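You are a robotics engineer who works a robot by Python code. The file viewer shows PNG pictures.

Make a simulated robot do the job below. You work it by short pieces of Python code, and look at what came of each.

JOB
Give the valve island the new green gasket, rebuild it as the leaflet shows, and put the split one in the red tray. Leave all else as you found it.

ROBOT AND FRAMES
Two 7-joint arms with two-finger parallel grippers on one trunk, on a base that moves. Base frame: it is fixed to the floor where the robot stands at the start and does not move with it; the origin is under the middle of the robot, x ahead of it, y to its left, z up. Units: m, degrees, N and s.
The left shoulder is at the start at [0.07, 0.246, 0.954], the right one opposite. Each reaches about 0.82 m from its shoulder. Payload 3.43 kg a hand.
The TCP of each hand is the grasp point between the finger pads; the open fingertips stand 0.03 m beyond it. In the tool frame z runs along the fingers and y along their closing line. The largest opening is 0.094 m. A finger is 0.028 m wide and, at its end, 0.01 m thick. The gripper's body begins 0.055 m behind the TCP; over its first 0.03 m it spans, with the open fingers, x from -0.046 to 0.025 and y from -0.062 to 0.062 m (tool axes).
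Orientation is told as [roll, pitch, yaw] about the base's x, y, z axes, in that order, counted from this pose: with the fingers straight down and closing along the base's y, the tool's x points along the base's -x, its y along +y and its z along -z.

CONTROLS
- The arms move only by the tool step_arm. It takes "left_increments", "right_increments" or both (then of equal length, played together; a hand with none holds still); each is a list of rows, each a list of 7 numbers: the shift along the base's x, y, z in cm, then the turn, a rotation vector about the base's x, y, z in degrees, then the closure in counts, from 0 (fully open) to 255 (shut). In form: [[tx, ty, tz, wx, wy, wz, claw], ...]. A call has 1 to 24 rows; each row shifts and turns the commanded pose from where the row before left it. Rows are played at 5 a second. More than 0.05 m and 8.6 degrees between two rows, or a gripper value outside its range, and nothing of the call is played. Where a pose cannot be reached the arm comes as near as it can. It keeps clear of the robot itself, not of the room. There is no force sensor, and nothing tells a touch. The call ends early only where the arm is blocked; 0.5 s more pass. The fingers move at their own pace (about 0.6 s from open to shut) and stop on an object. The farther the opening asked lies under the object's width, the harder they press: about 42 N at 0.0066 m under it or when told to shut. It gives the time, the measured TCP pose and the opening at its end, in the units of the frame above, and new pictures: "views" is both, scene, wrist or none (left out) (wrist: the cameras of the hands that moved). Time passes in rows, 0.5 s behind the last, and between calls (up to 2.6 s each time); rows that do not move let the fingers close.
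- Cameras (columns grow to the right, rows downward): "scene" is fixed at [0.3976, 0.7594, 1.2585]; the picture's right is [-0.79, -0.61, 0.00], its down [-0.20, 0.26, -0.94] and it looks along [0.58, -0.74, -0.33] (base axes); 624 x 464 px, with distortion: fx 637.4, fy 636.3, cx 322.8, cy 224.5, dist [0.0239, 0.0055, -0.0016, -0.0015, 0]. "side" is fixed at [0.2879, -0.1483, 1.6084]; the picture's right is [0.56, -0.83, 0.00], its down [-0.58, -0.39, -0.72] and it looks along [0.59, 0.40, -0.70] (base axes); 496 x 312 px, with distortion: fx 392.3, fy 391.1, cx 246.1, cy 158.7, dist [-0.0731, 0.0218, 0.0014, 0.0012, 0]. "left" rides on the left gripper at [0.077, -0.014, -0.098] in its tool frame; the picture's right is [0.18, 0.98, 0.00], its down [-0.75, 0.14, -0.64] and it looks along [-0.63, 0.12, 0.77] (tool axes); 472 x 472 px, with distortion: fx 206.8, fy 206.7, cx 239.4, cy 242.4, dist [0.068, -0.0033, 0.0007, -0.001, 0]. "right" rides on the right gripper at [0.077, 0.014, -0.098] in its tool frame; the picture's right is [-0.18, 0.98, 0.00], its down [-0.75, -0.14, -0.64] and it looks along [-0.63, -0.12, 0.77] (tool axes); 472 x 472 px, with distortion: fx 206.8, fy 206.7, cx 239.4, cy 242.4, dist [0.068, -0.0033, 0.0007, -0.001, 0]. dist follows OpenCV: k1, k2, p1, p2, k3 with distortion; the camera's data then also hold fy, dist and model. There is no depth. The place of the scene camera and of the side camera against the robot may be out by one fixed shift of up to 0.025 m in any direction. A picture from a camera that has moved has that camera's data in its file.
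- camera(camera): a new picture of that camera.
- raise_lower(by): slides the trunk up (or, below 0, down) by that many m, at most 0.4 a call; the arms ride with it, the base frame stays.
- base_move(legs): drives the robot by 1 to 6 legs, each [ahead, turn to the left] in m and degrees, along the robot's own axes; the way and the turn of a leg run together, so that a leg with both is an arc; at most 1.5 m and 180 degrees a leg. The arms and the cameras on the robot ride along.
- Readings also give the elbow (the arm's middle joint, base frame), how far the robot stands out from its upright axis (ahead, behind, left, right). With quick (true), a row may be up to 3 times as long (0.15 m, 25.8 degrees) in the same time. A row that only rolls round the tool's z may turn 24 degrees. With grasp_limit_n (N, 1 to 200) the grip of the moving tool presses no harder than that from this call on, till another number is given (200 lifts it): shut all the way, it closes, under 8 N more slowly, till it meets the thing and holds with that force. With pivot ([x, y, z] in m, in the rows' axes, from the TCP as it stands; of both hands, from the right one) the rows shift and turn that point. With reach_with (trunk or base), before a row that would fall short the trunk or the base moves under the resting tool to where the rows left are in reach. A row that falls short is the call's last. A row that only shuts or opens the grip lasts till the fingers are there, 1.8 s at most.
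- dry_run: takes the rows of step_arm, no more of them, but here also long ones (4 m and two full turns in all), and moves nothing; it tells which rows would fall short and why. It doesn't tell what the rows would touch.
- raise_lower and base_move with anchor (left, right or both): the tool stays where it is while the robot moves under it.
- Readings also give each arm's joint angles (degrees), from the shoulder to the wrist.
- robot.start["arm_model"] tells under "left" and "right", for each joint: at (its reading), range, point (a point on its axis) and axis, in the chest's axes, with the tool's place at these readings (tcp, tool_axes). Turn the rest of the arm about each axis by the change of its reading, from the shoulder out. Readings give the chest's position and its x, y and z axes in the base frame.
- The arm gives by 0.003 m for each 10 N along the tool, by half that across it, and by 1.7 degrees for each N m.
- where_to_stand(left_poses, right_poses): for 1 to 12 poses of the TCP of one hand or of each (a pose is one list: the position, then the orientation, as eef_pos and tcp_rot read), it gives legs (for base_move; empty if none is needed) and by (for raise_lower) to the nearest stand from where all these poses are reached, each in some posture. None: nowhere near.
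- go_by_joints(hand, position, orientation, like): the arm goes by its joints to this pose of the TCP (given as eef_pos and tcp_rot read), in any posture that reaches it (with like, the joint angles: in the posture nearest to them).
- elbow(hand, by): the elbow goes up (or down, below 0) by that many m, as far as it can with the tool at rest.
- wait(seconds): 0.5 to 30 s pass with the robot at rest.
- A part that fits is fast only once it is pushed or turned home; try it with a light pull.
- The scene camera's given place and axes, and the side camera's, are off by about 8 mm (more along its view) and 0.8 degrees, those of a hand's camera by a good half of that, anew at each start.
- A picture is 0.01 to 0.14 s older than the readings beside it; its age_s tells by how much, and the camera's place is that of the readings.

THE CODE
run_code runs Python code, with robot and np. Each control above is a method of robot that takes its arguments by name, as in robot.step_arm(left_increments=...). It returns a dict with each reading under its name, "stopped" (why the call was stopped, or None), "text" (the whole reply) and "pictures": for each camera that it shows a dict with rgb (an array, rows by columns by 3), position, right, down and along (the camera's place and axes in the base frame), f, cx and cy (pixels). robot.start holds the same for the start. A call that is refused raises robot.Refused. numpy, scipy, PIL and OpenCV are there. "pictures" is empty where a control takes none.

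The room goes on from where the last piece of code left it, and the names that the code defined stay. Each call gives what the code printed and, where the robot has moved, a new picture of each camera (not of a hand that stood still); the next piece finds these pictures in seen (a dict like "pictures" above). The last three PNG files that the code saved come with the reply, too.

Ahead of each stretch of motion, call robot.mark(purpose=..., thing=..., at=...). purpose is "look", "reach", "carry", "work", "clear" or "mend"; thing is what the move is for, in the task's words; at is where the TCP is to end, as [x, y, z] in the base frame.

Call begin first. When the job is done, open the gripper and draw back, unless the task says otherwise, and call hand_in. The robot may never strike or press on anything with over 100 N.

Request:
begin()

```text
The code runs in /workdir/runs/start0.
t: 0.0
left_eef_pos: [0.5041, 0.2996, 1.0404]
left_tcp_rot: [0.0, 0.0, 0.0]
left_finger_gap: 0.0938
left_joint angles: [165.5, 2.4, -6.0, 79.5, 31.6, -103.7, 26.1]
left_elbow: [0.1719, 0.26, 1.2252]
right_eef_pos: [0.4771, -0.105, 1.0326]
right_tcp_rot: [-0.1, 0.0, -0.3]
right_finger_gap: 0.0941
right_joint angles: [144.7, 23.5, 60.3, 82.8, 99.0, 117.0, -171.2]
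right_elbow: [0.2393, -0.3379, 1.1722]
trunk travel left (down, up): [-0.534, 0.306]
robot x, y, heading: [0.0006, -0.0018, 0.1]
stands out: [0.56, 0.272, 0.362, 0.417]
chest position: [-0.0002, 0.0, 0.9539]
chest axes: [[1.0, 0.0, -0.0001], [0.0, 1.0, 0.0], [0.0001, 0.0, 1.0]]
at 0 s; pictures: scene, right, left, side
```

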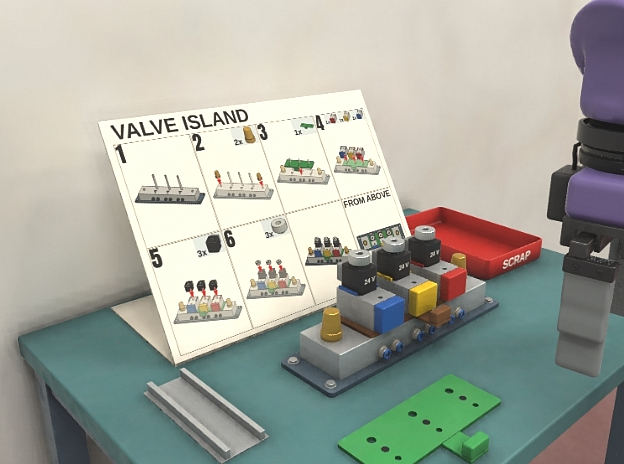

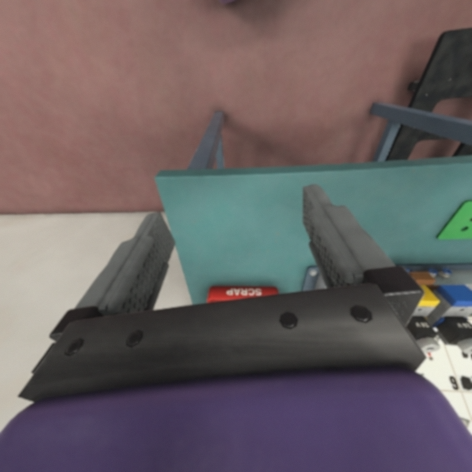

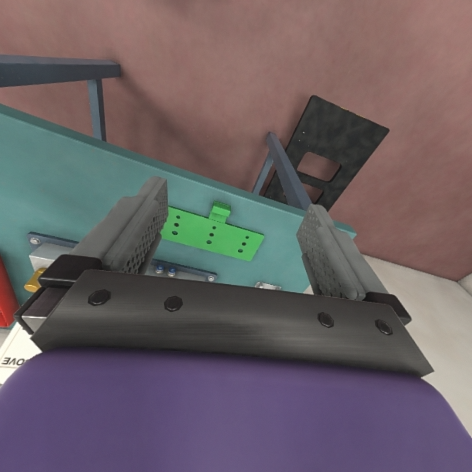

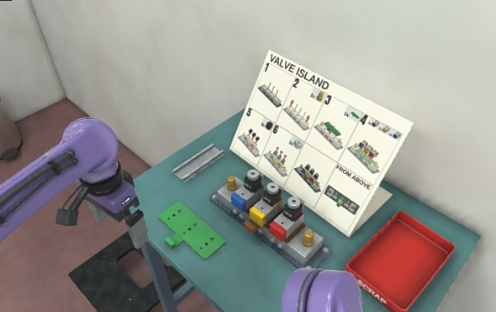

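```python
from PIL import Image
import cv2, os, json
print(robot.start.keys())
for k,v in robot.start.items():
    if k not in ('pictures','text'): print(k, v)
P=robot.start['pictures']
for k,v in P.items():
    print(k,{a:b for a,b in v.items() if a!='rgb'})
def crop(img,box,s,name):
    im=Image.fromarray(img).crop(box)
    im=im.resize((int(im.width*s),int(im.height*s)),Image.LANCZOS); im.save(name)
crop(P['scene']['rgb'],(90,80,420,370),4,'a.png')
crop(P['scene']['rgb'],(270,200,520,464),4.5,'b.png')
crop(P['side']['rgb'],(140,40,470,312),4,'c.png')
```

```text
dict_keys(['stopped', 'text', 't', 'left_eef_pos', 'left_tcp_rot', 'left_finger_gap', 'left_joint angles', 'left_elbow', 'right_eef_pos', 'right_tcp_rot', 'right_finger_gap', 'right_joint angles', 'right_elbow', 'trunk travel left (down, up)', 'robot x, y, heading', 'stands out', 'chest position', 'chest axes', 'pictures', 'arm_model'])
stopped None
t 0.0
left_eef_pos [0.5041, 0.2996, 1.0404]
left_tcp_rot [0.0, 0.0, 0.0]
left_finger_gap 0.0938
left_joint angles [165.5, 2.4, -6.0, 79.5, 31.6, -103.7, 26.1]
left_elbow [0.1719, 0.26, 1.2252]
right_eef_pos [0.4771, -0.105, 1.0326]
right_tcp_rot [-0.1, 0.0, -0.3]
right_finger_gap 0.0941
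right_joint angles [144.7, 23.5, 60.3, 82.8, 99.0, 117.0, -171.2]
right_elbow [0.2393, -0.3379, 1.1722]
trunk travel left (down, up) [-0.534, 0.306]
robot x, y, heading [0.0006, -0.0018, 0.1]
stands out [0.56, 0.272, 0.362, 0.417]
chest position [-0.0002, 0.0, 0.9539]
chest axes [[1.0, 0.0, -0.0001], [0.0, 1.0, 0.0], [0.0001, 0.0, 1.0]]
arm_model {'left': {'at': [165.49, 2.44, -6.03, 79.5, 31.63, -103.65, 26.08], 'range': [[-66.0, 170.0], [-23.0, 147.0], [-147.0, 147.0], [2.0, 144.0], [-164.0, 164.0], [-164.0, 164.0], [-172.0, 172.0]], 'point': [[0.0699, 0.177, 0.0001], [0.0699, 0.2463, 0.0001], [0.0916, 0.2499, 0.0841], [0.1708, 0.2617, 0.2726], [0.279, 0.2742, 0.2944], [0.5044, 0.2995, 0.2778], [0.5044, 0.2995, 0.2228]], 'axis': [[0.0, -1.0, 0.0], [-0.9681, 0.0, 0.2504], [-0.2502, -0.0425, -0.9673], [-0.1124, 0.9936, -0.0146], [-0.9911, -0.111, 0.0729], [-0.3808, -0.7778, 0.5001], [-0.0003, 0.0001, 1.0]], 'slides': [False, False, False, False, False, False, False], 'tcp': [0.5045, 0.2995, 0.0878], 'tool_axes': [[-1.0, 0.0, -0.0003], [0.0, 1.0, -0.0001], [0.0003, -0.0001, -1.0]]}, 'right': {'at': [144.73, 23.5, 60.26, 82.78, 99.04, 116.96, -171.15], 'range': [[-66.0, 170.0], [-23.0, 147.0], [-147.0, 147.0], [2.0, 144.0], [-164.0, 164.0], [-164.0, 164.0], [-172.0, 172.0]], 'point': [[0.0699, -0.1771, 0.0001], [0.0699, -0.2463, 0.0001], [0.1159, -0.281, 0.0651], [0.2411, -0.3382, 0.2168], [0.3258, -0.2737, 0.2485], [0.4774, -0.1054, 0.2691], [0.4774, -0.1054, 0.2141]], 'axis': [[0.0, -1.0, 0.0], [0.8165, 0.0, -0.5773], [0.5294, -0.3988, 0.7488], [-0.5948, 0.4549, 0.6628], [0.6667, 0.7398, 0.0905], [-0.1317, 0.8559, -0.5002], [0.0009, 0.0001, -1.0]], 'slides': [False, False, False, False, False, False, False], 'tcp': [0.4776, -0.1054, 0.0791], 'tool_axes': [[-1.0, 0.0013,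 -0.0009], [0.0013, 1.0, 0.0001], [0.0009, 0.0001, -1.0]]}}
scene {'position': array([0.3976, 0.7594, 1.2585]), 'right': array([-0.7886, -0.6149,  0.    ]), 'down': array([-0.2049,  0.2628, -0.9428]), 'along': array([ 0.5798, -0.7435, -0.3332]), 'f': 637.4, 'cx': 322.8, 'cy': 224.5, 'fy': 636.3, 'dist': array([ 0.0239,  0.0055, -0.0016, -0.0015,  0.    ]), 'model': 'radial', 'age_s': 0.128}
right {'position': array([ 0.4005, -0.0914,  1.1293]), 'right': array([1.858e-01, 9.826e-01, 1.000e-04]), 'down': array([ 0.7532, -0.1425,  0.6421]), 'along': array([ 0.631 , -0.1193, -0.7665]), 'f': 206.8, 'cx': 239.4, 'cy': 242.4, 'fy': 206.7, 'dist': array([ 0.068 , -0.0033,  0.0007, -0.001 ,  0.    ]), 'model': 'radial', 'age_s': 0.124}
left {'position': array([0.4285, 0.2859, 1.1379]), 'right': array([-1.848e-01,  9.828e-01, -8.000e-04]), 'down': array([0.7534, 0.1422, 0.642 ]), 'along': array([ 0.631 ,  0.1181, -0.7667]), 'f': 206.8, 'cx': 239.4, 'cy': 242.4, 'fy': 206.7, 'dist': array([ 0.068 , -0.0033,  0.0007, -0.001 ,  0.    ]), 'model': 'radial', 'age_s': 0.106}
side {'position': array([ 0.2879, -0.1483,  1.6084]), 'right': array([ 0.5626, -0.8268,  0.    ]), 'down': array([-0.5776, -0.393 , -0.7154]), 'along': array([ 0.5915,  0.4025, -0.6987]), 'f': 392.3, 'cx': 246.1, 'cy': 158.7, 'fy': 391.1, 'dist': array([-0.0731,  0.0218,  0.0014,  0.0012,  0.    ]), 'model': 'radial', 'age_s': 0.112}
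at 0 s; pictures: a.png, b.png, c.png
```

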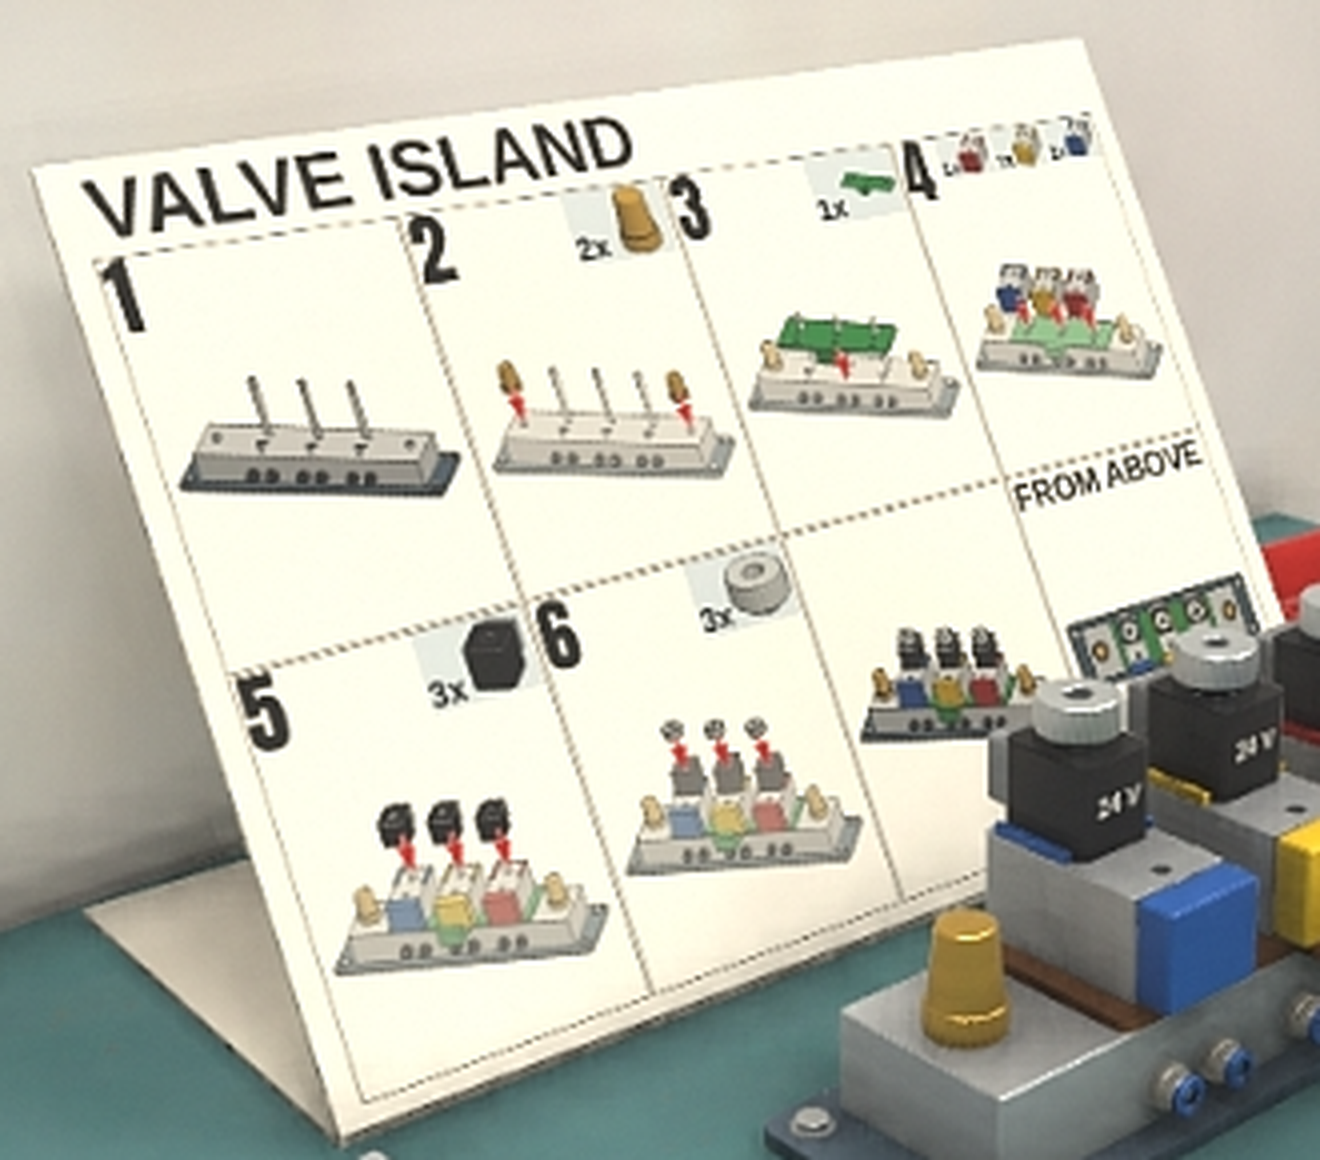

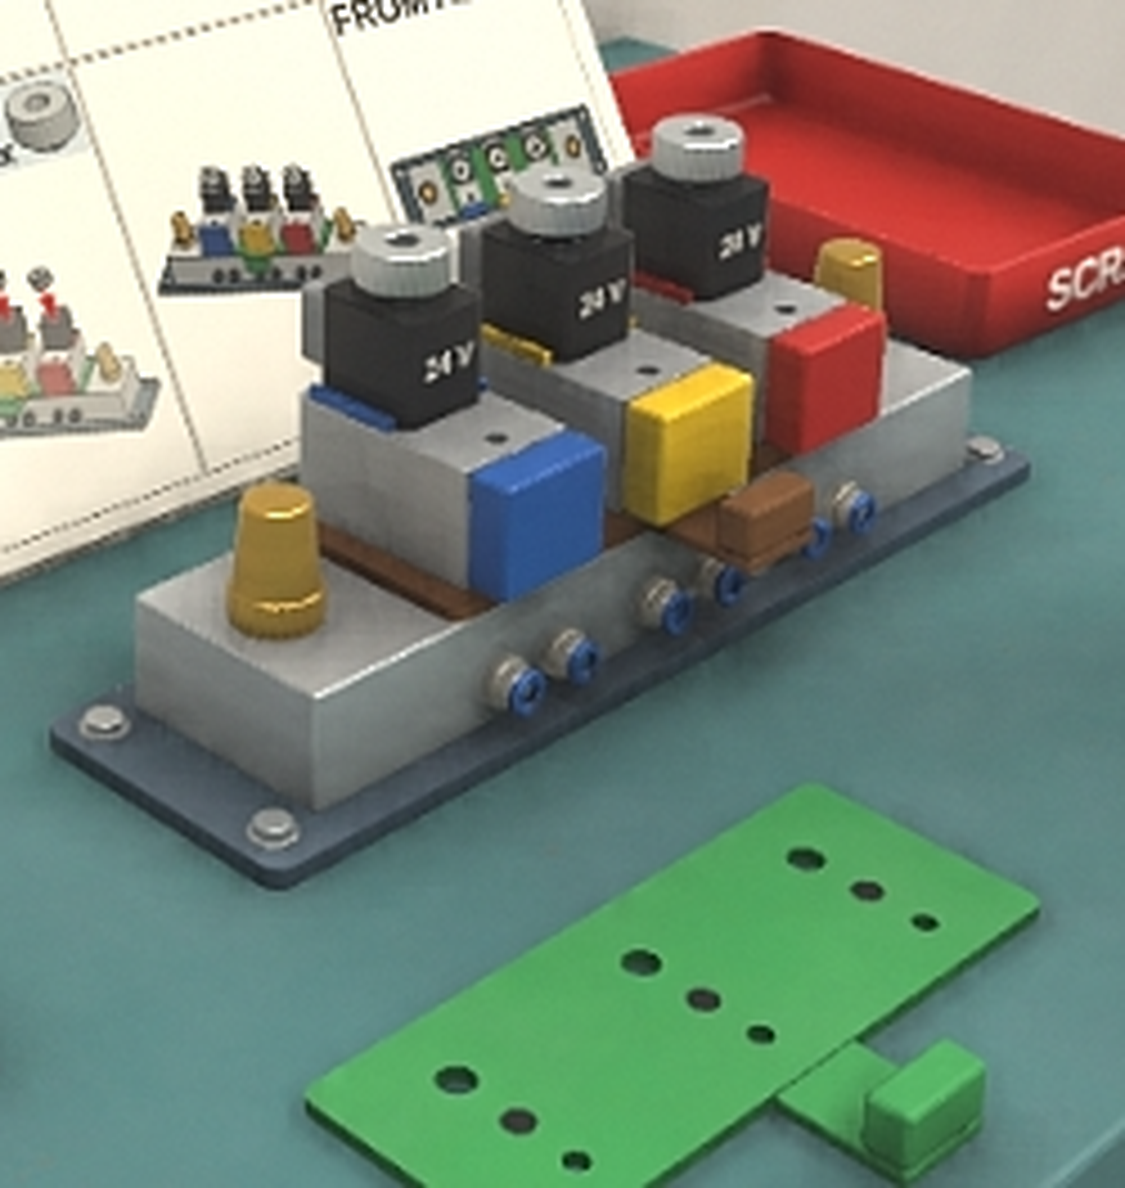

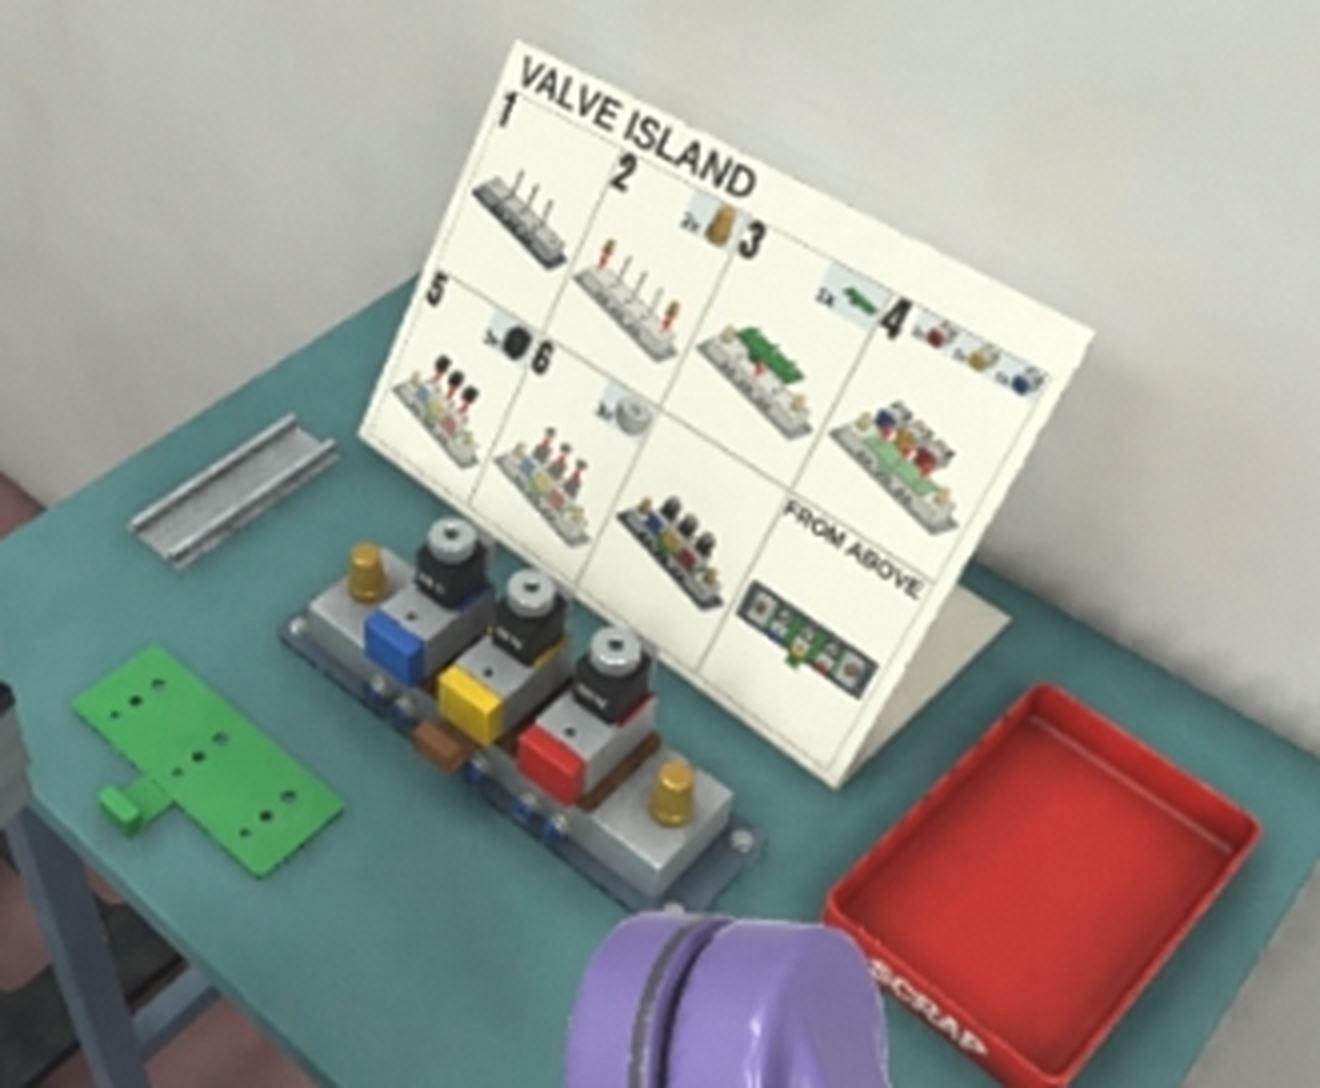

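```python
from scipy.spatial.transform import Rotation as Rot
from scipy.optimize import least_squares
from PIL import ImageDraw
def Kd(c): return np.array([[c['f'],0,c['cx']],[0,c.get('fy',c['f']),c['cy']],[0,0,1.]]), np.array(c['dist'],float)
def Rc(c):
    M=np.array([c['right'],c['down'],c['along']],float)
    u,s,vt=np.linalg.svd(M); return u@vt
def ray(c,uv):
    K,d=Kd(c); p=cv2.undistortPoints(np.array([[uv]],float),K,d)[0,0]
    v=Rc(c).T@np.array([p[0],p[1],1]); return np.array(c['position'],float), v/np.linalg.norm(v)
def proj(c,X):
    K,d=Kd(c); X=np.atleast_2d(np.array(X,float)); Y=(X-c['position'])@Rc(c).T
    return cv2.projectPoints(Y,np.zeros(3),np.zeros(3),K,d)[0][:,0]
def onz(c,uv,z):
    o,v=ray(c,uv); return o+v*(z-o[2])/v[2]
def tri(*a):
    A=np.zeros((3,3));b=np.zeros(3);rs=[]
    for c,uv in a:
        o,v=ray(c,uv);M=np.eye(3)-np.outer(v,v);A+=M;b+=M@o;rs.append((o,M))
    X=np.linalg.solve(A,b); return X,[round(float(np.linalg.norm(M@(X-o))),4) for o,M in rs]
def zoom(c,box,s,name,pts=None,step=10,grid=True,gain=1.0):
    img=c['rgb'] if isinstance(c,dict) else c
    img=np.clip(img.astype(float)*gain,0,255).astype(np.uint8)
    im=Image.fromarray(img).crop(box); im=im.resize((int(im.width*s),int(im.height*s)),Image.BICUBIC)
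    d=ImageDraw.Draw(im)
    if grid:
        for x in range((box[0]//step+1)*step,box[2],step):
            X=(x+.5-box[0])*s; d.line([(X,0),(X,8)],fill=(255,255,0)); d.text((X-8,9),str(x),fill=(255,0,255))
        for y in range((box[1]//step+1)*step,box[3],step):
            Y=(y+.5-box[1])*s; d.line([(0,Y),(8,Y)],fill=(255,255,0)); d.text((10,Y-5),str(y),fill=(255,0,255))
    if pts is not None:
        for u,v in pts:
            X=(u+.5-box[0])*s;Y=(v+.5-box[1])*s
            d.line([(X-4,Y),(X+4,Y)],fill=(255,0,0));d.line([(X,Y-4),(X,Y+4)],fill=(255,0,0))
    im.save(name)
np.set_printoptions(precision=4,suppress=True,linewidth=150)
P0=P
zoom(P['scene'],(275,215,505,405),6,'a.png')
zoom(P['side'],(200,160,340,280),9,'b.png')
zoom(P['left'],(10,180,300,330),5,'c.png')
```

```text
at 0 s; pictures: a.png, b.png, c.png
```

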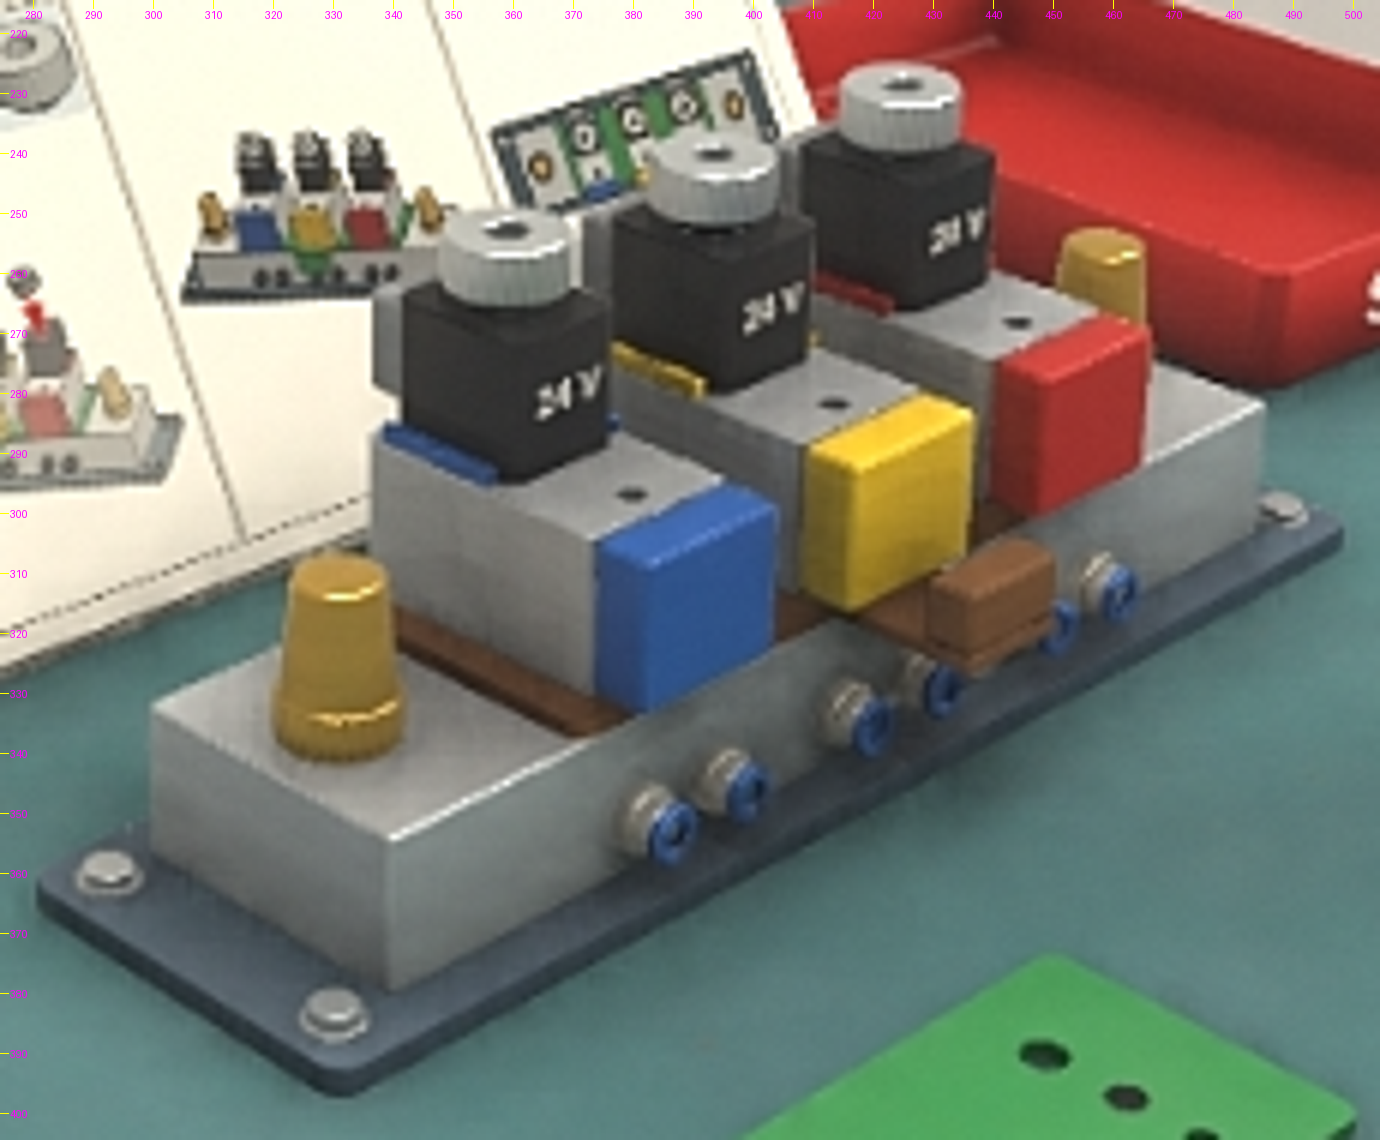

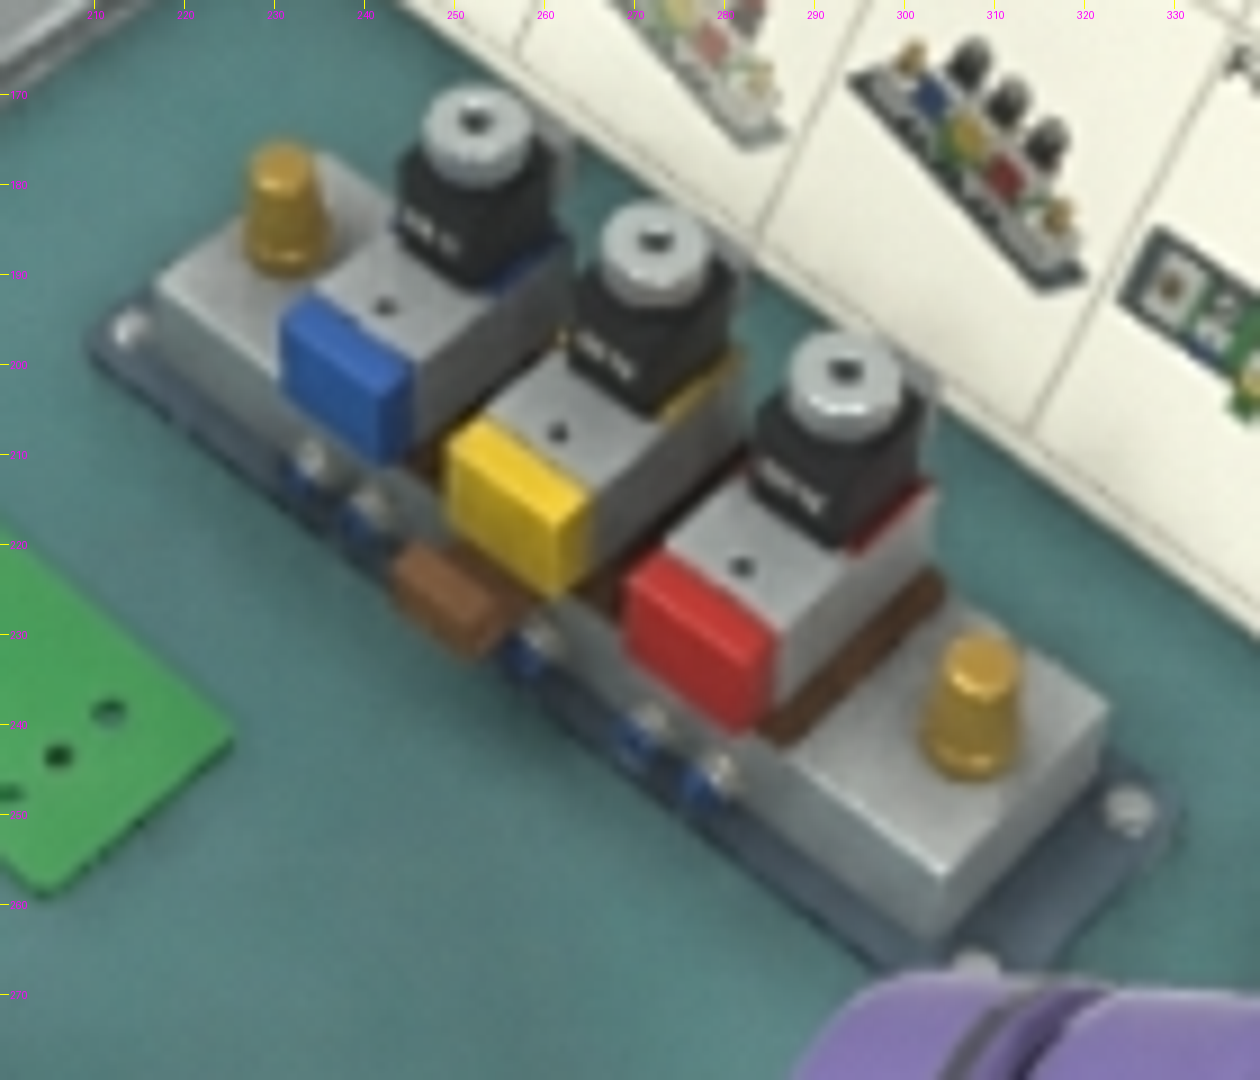

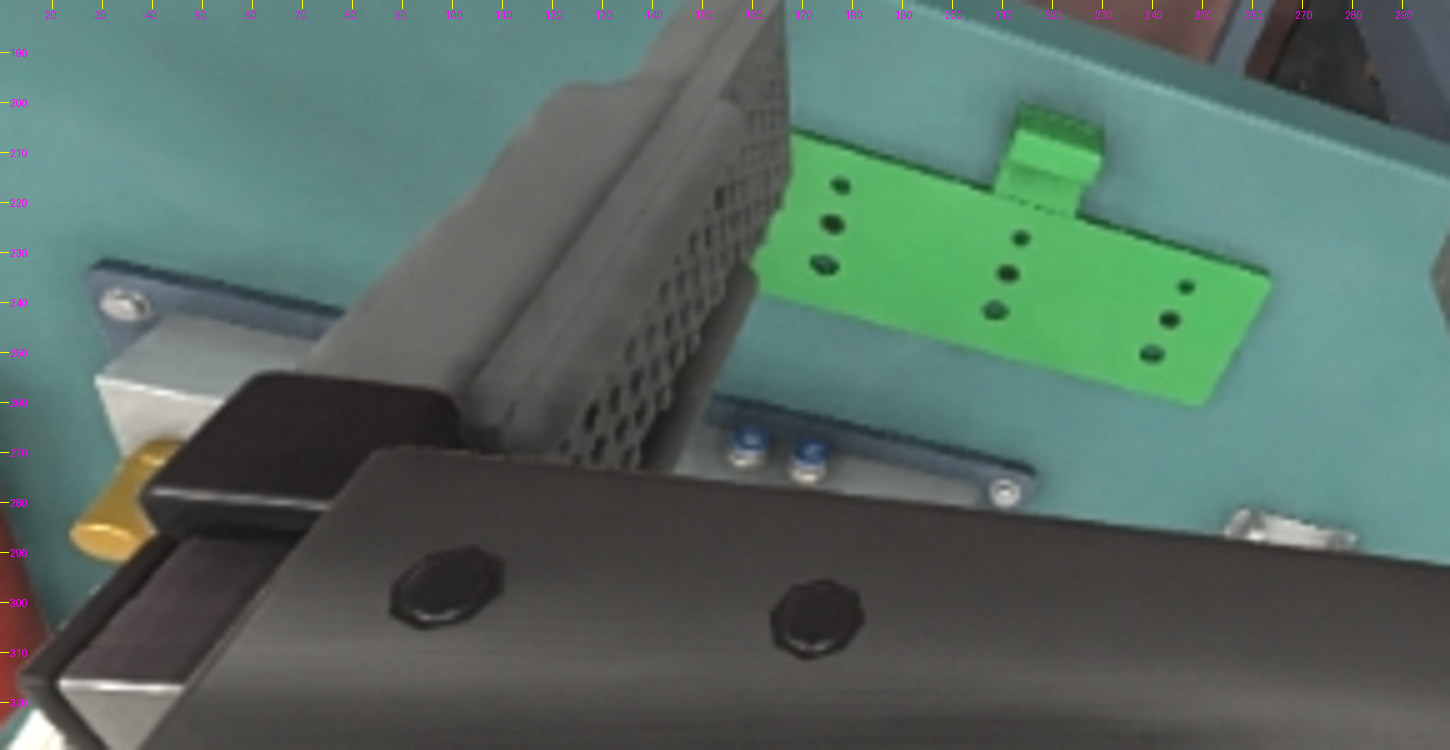

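```python
def px(box,s,X,Y): return (box[0]+X/s-.5, box[1]+Y/s-.5)
S=lambda X,Y:px((275,215),6,X,Y); D=lambda X,Y:px((200,160),9,X,Y); L=lambda X,Y:px((10,180),5,X,Y)
obs={'nutB':dict(scene=S(507,229),side=D(476,121)),'nutY':dict(scene=S(714,153),side=D(655,242)),'nutR':dict(scene=S(902,83),side=D(846,371)),
'hB':dict(scene=S(632,494),side=D(385,306)),'hY':dict(scene=S(834,403),side=D(559,433)),'hR':dict(scene=S(1017,322),side=D(742,567)),
'mL':dict(scene=S(338,577),side=D(282,167)),'mR':dict(scene=S(1103,246),side=D(982,662)),
'cFL':dict(scene=S(392,838),side=D(156,287)),'cFR':dict(scene=S(1264,404),side=D(942,874),left=L(97,380)),
'sFL':dict(scene=S(334,1005),side=D(128,328),left=L(1005,493)),'sFR':dict(scene=S(1282,503),left=L(122,304)),
'g_R1':dict(scene=S(1044,1055),side=D(109,712),left=L(824,265)),'g_R2':dict(scene=S(1126,1098),side=D(58,756),left=L(832,224))}
for k,o in obs.items():
    print(k,*tri(*[(P[c],uv) for c,uv in o.items()]))
zoom(P['scene'],(325,365,515,464),7,'a.png')
zoom(P['side'],(150,190,235,270),12,'b.png')
zoom(P['scene'],(160,210,410,335),6,'c.png',grid=False)
```

```text
nutB [0.7949 0.1797 0.9748] [0.0003, 0.0003]
nutY [0.7839 0.1212 0.9763] [0.0001, 0.0001]
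nutR [0.7728 0.063  0.9779] [0.0005, 0.0005]
hB [0.7618 0.1852 0.9302] [0.0014, 0.0014]
hY [0.751  0.1264 0.9316] [0.0015, 0.0015]
hR [0.74   0.0686 0.9331] [0.0018, 0.0018]
mL [0.7922 0.2389 0.9235] [0.0004, 0.0004]
mR [0.7494 0.0099 0.9298] [0.0023, 0.0023]
cFL [0.7629 0.261  0.8882] [0.0007, 0.0007]
cFR [0.7164 0.0015 0.8928] [0.007, 0.0039, 0.0078]
sFL [0.7648 0.2807 0.8587] [0.004, 0.0055, 0.0078]
sFR [0.6963 0.016  0.8801] [0.0014, 0.0014]
g_R1 [0.661  0.2083 0.8544] [0.0062, 0.0063, 0.0078]
g_R2 [0.6434 0.211  0.8542] [0.0063, 0.0064, 0.0078]
at 0 s; pictures: a.png, b.png, c.png
```

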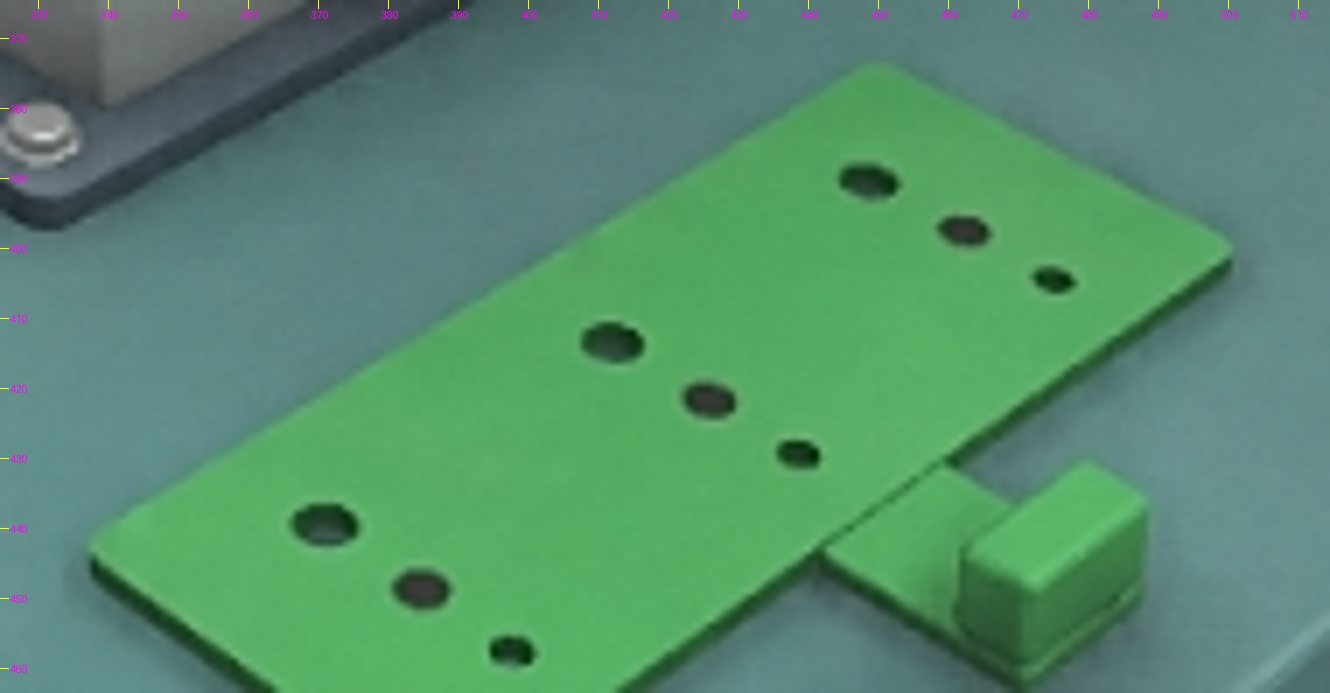

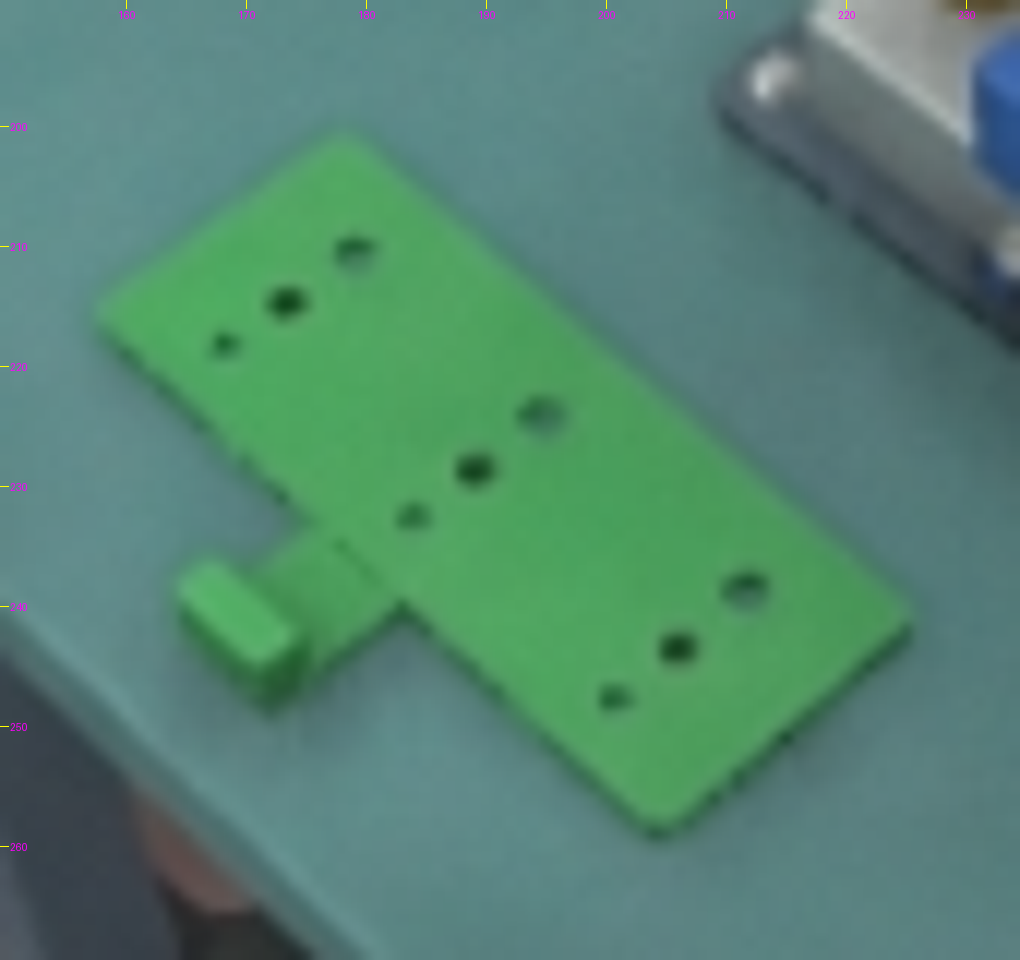

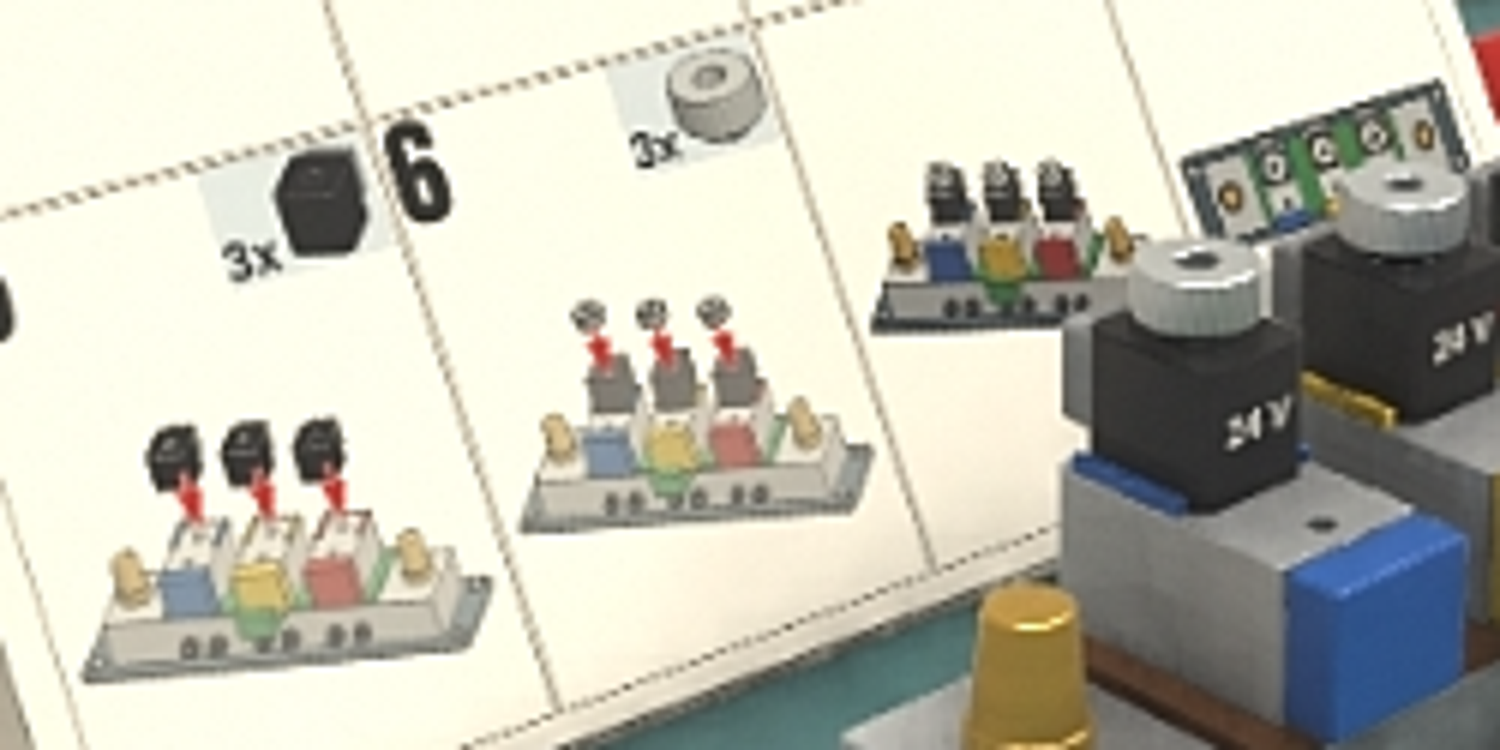

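```python
zoom(P['right'],(140,140,472,380),4,'a.png')
zoom(P['scene'],(520,220,624,390),6,'b.png')
zoom(P['left'],(200,80,420,310),5,'c.png')
```

```text
at 0 s; pictures: a.png, b.png, c.png
```

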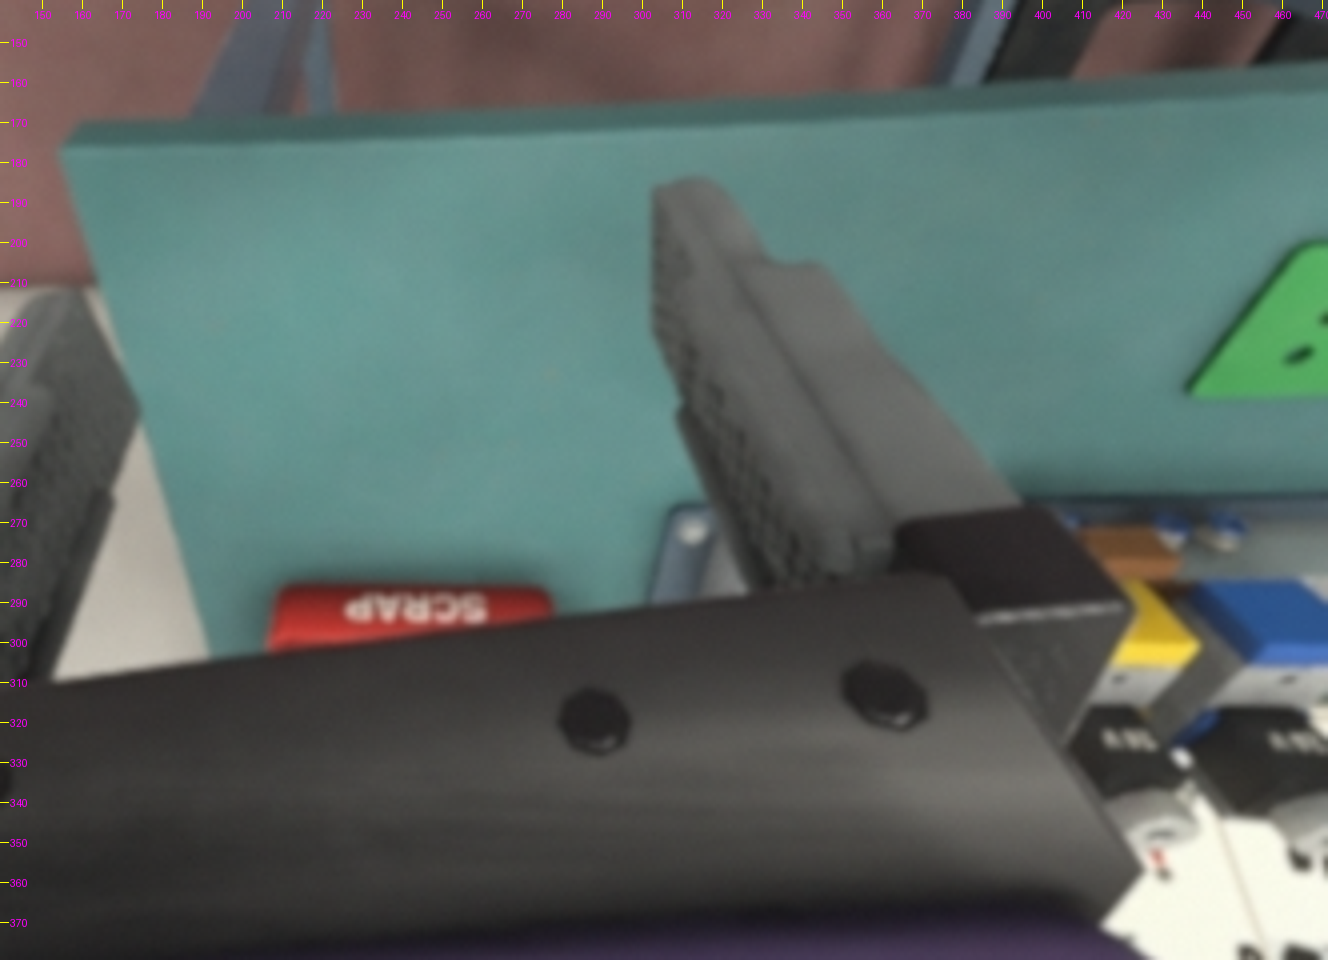

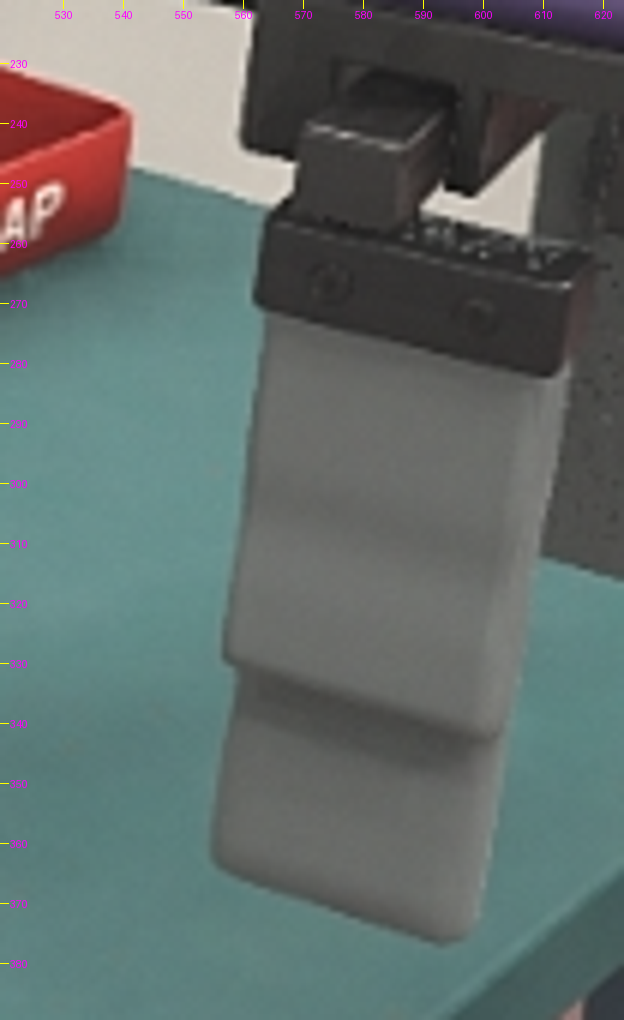

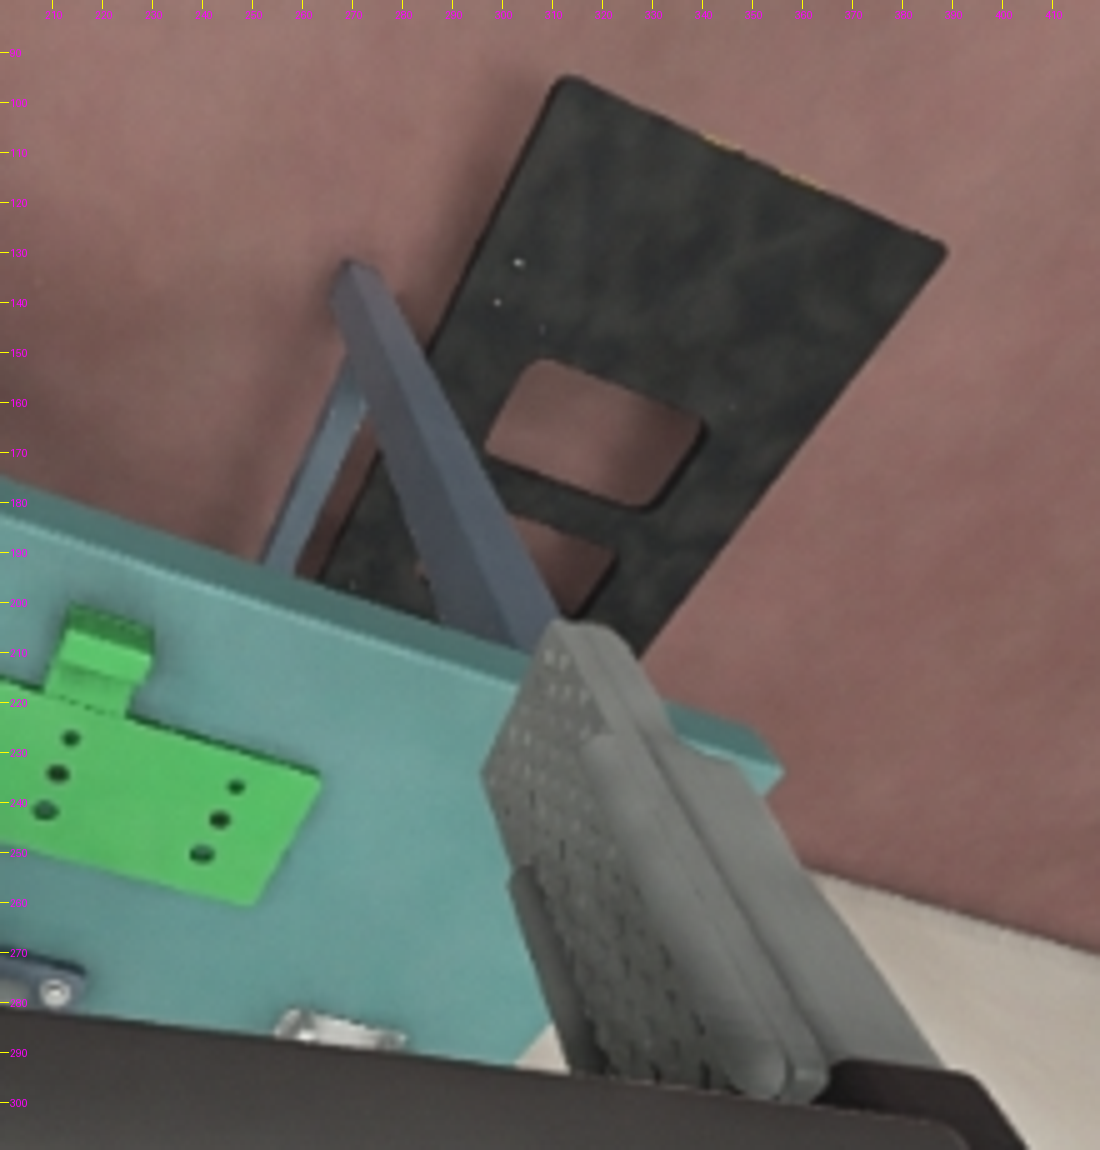

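```python
R0=np.diag([-1.,1,-1])
def Rtool(rpy): return Rot.from_euler('xyz',rpy,degrees=True).as_matrix()@R0
def view(c,name,r=None):
    v=dict(c); v['name']=name
    if name in('left','right'):
        v['tp']=np.array(r[name+'_eef_pos']); v['tR']=Rtool(r[name+'_tcp_rot'])
    return v
V={n+'0':view(P[n],n,robot.start) for n in P}
for n in('left0','right0'):
    v=V[n]; print(n, v['tR'].T@(v['position']-v['tp']), Rc(v)@v['tR'])
    pts=[v['tp']+v['tR']@np.array([x,y,.03]) for x in(.014,-.014) for y in(.047,-.047,.057,-.057)]
    zoom(v,(110,160,370,300),5,n+'.png',pts=proj(v,pts))
v=V['left0']
pts=[v['tp']+v['tR']@np.array([x,y,z]) for x in(.014,-.014) for y in(.047,.057) for z in (.03,0,-.03)]
zoom(P['scene'],(520,220,624,390),6,'b.png',pts=proj(P['scene'],pts))
```

```text
left0 [ 0.0756 -0.0137 -0.0975] [[ 0.1848  0.9828  0.0008]
 [-0.7534  0.1422 -0.642 ]
 [-0.631   0.1181  0.7667]]
right0 [ 0.0767  0.013  -0.0967] [[-0.1807  0.9835 -0.0018]
 [-0.7539 -0.1397 -0.6419]
 [-0.6316 -0.1146  0.7668]]
at 0 s; pictures: left0.png, right0.png, b.png
```

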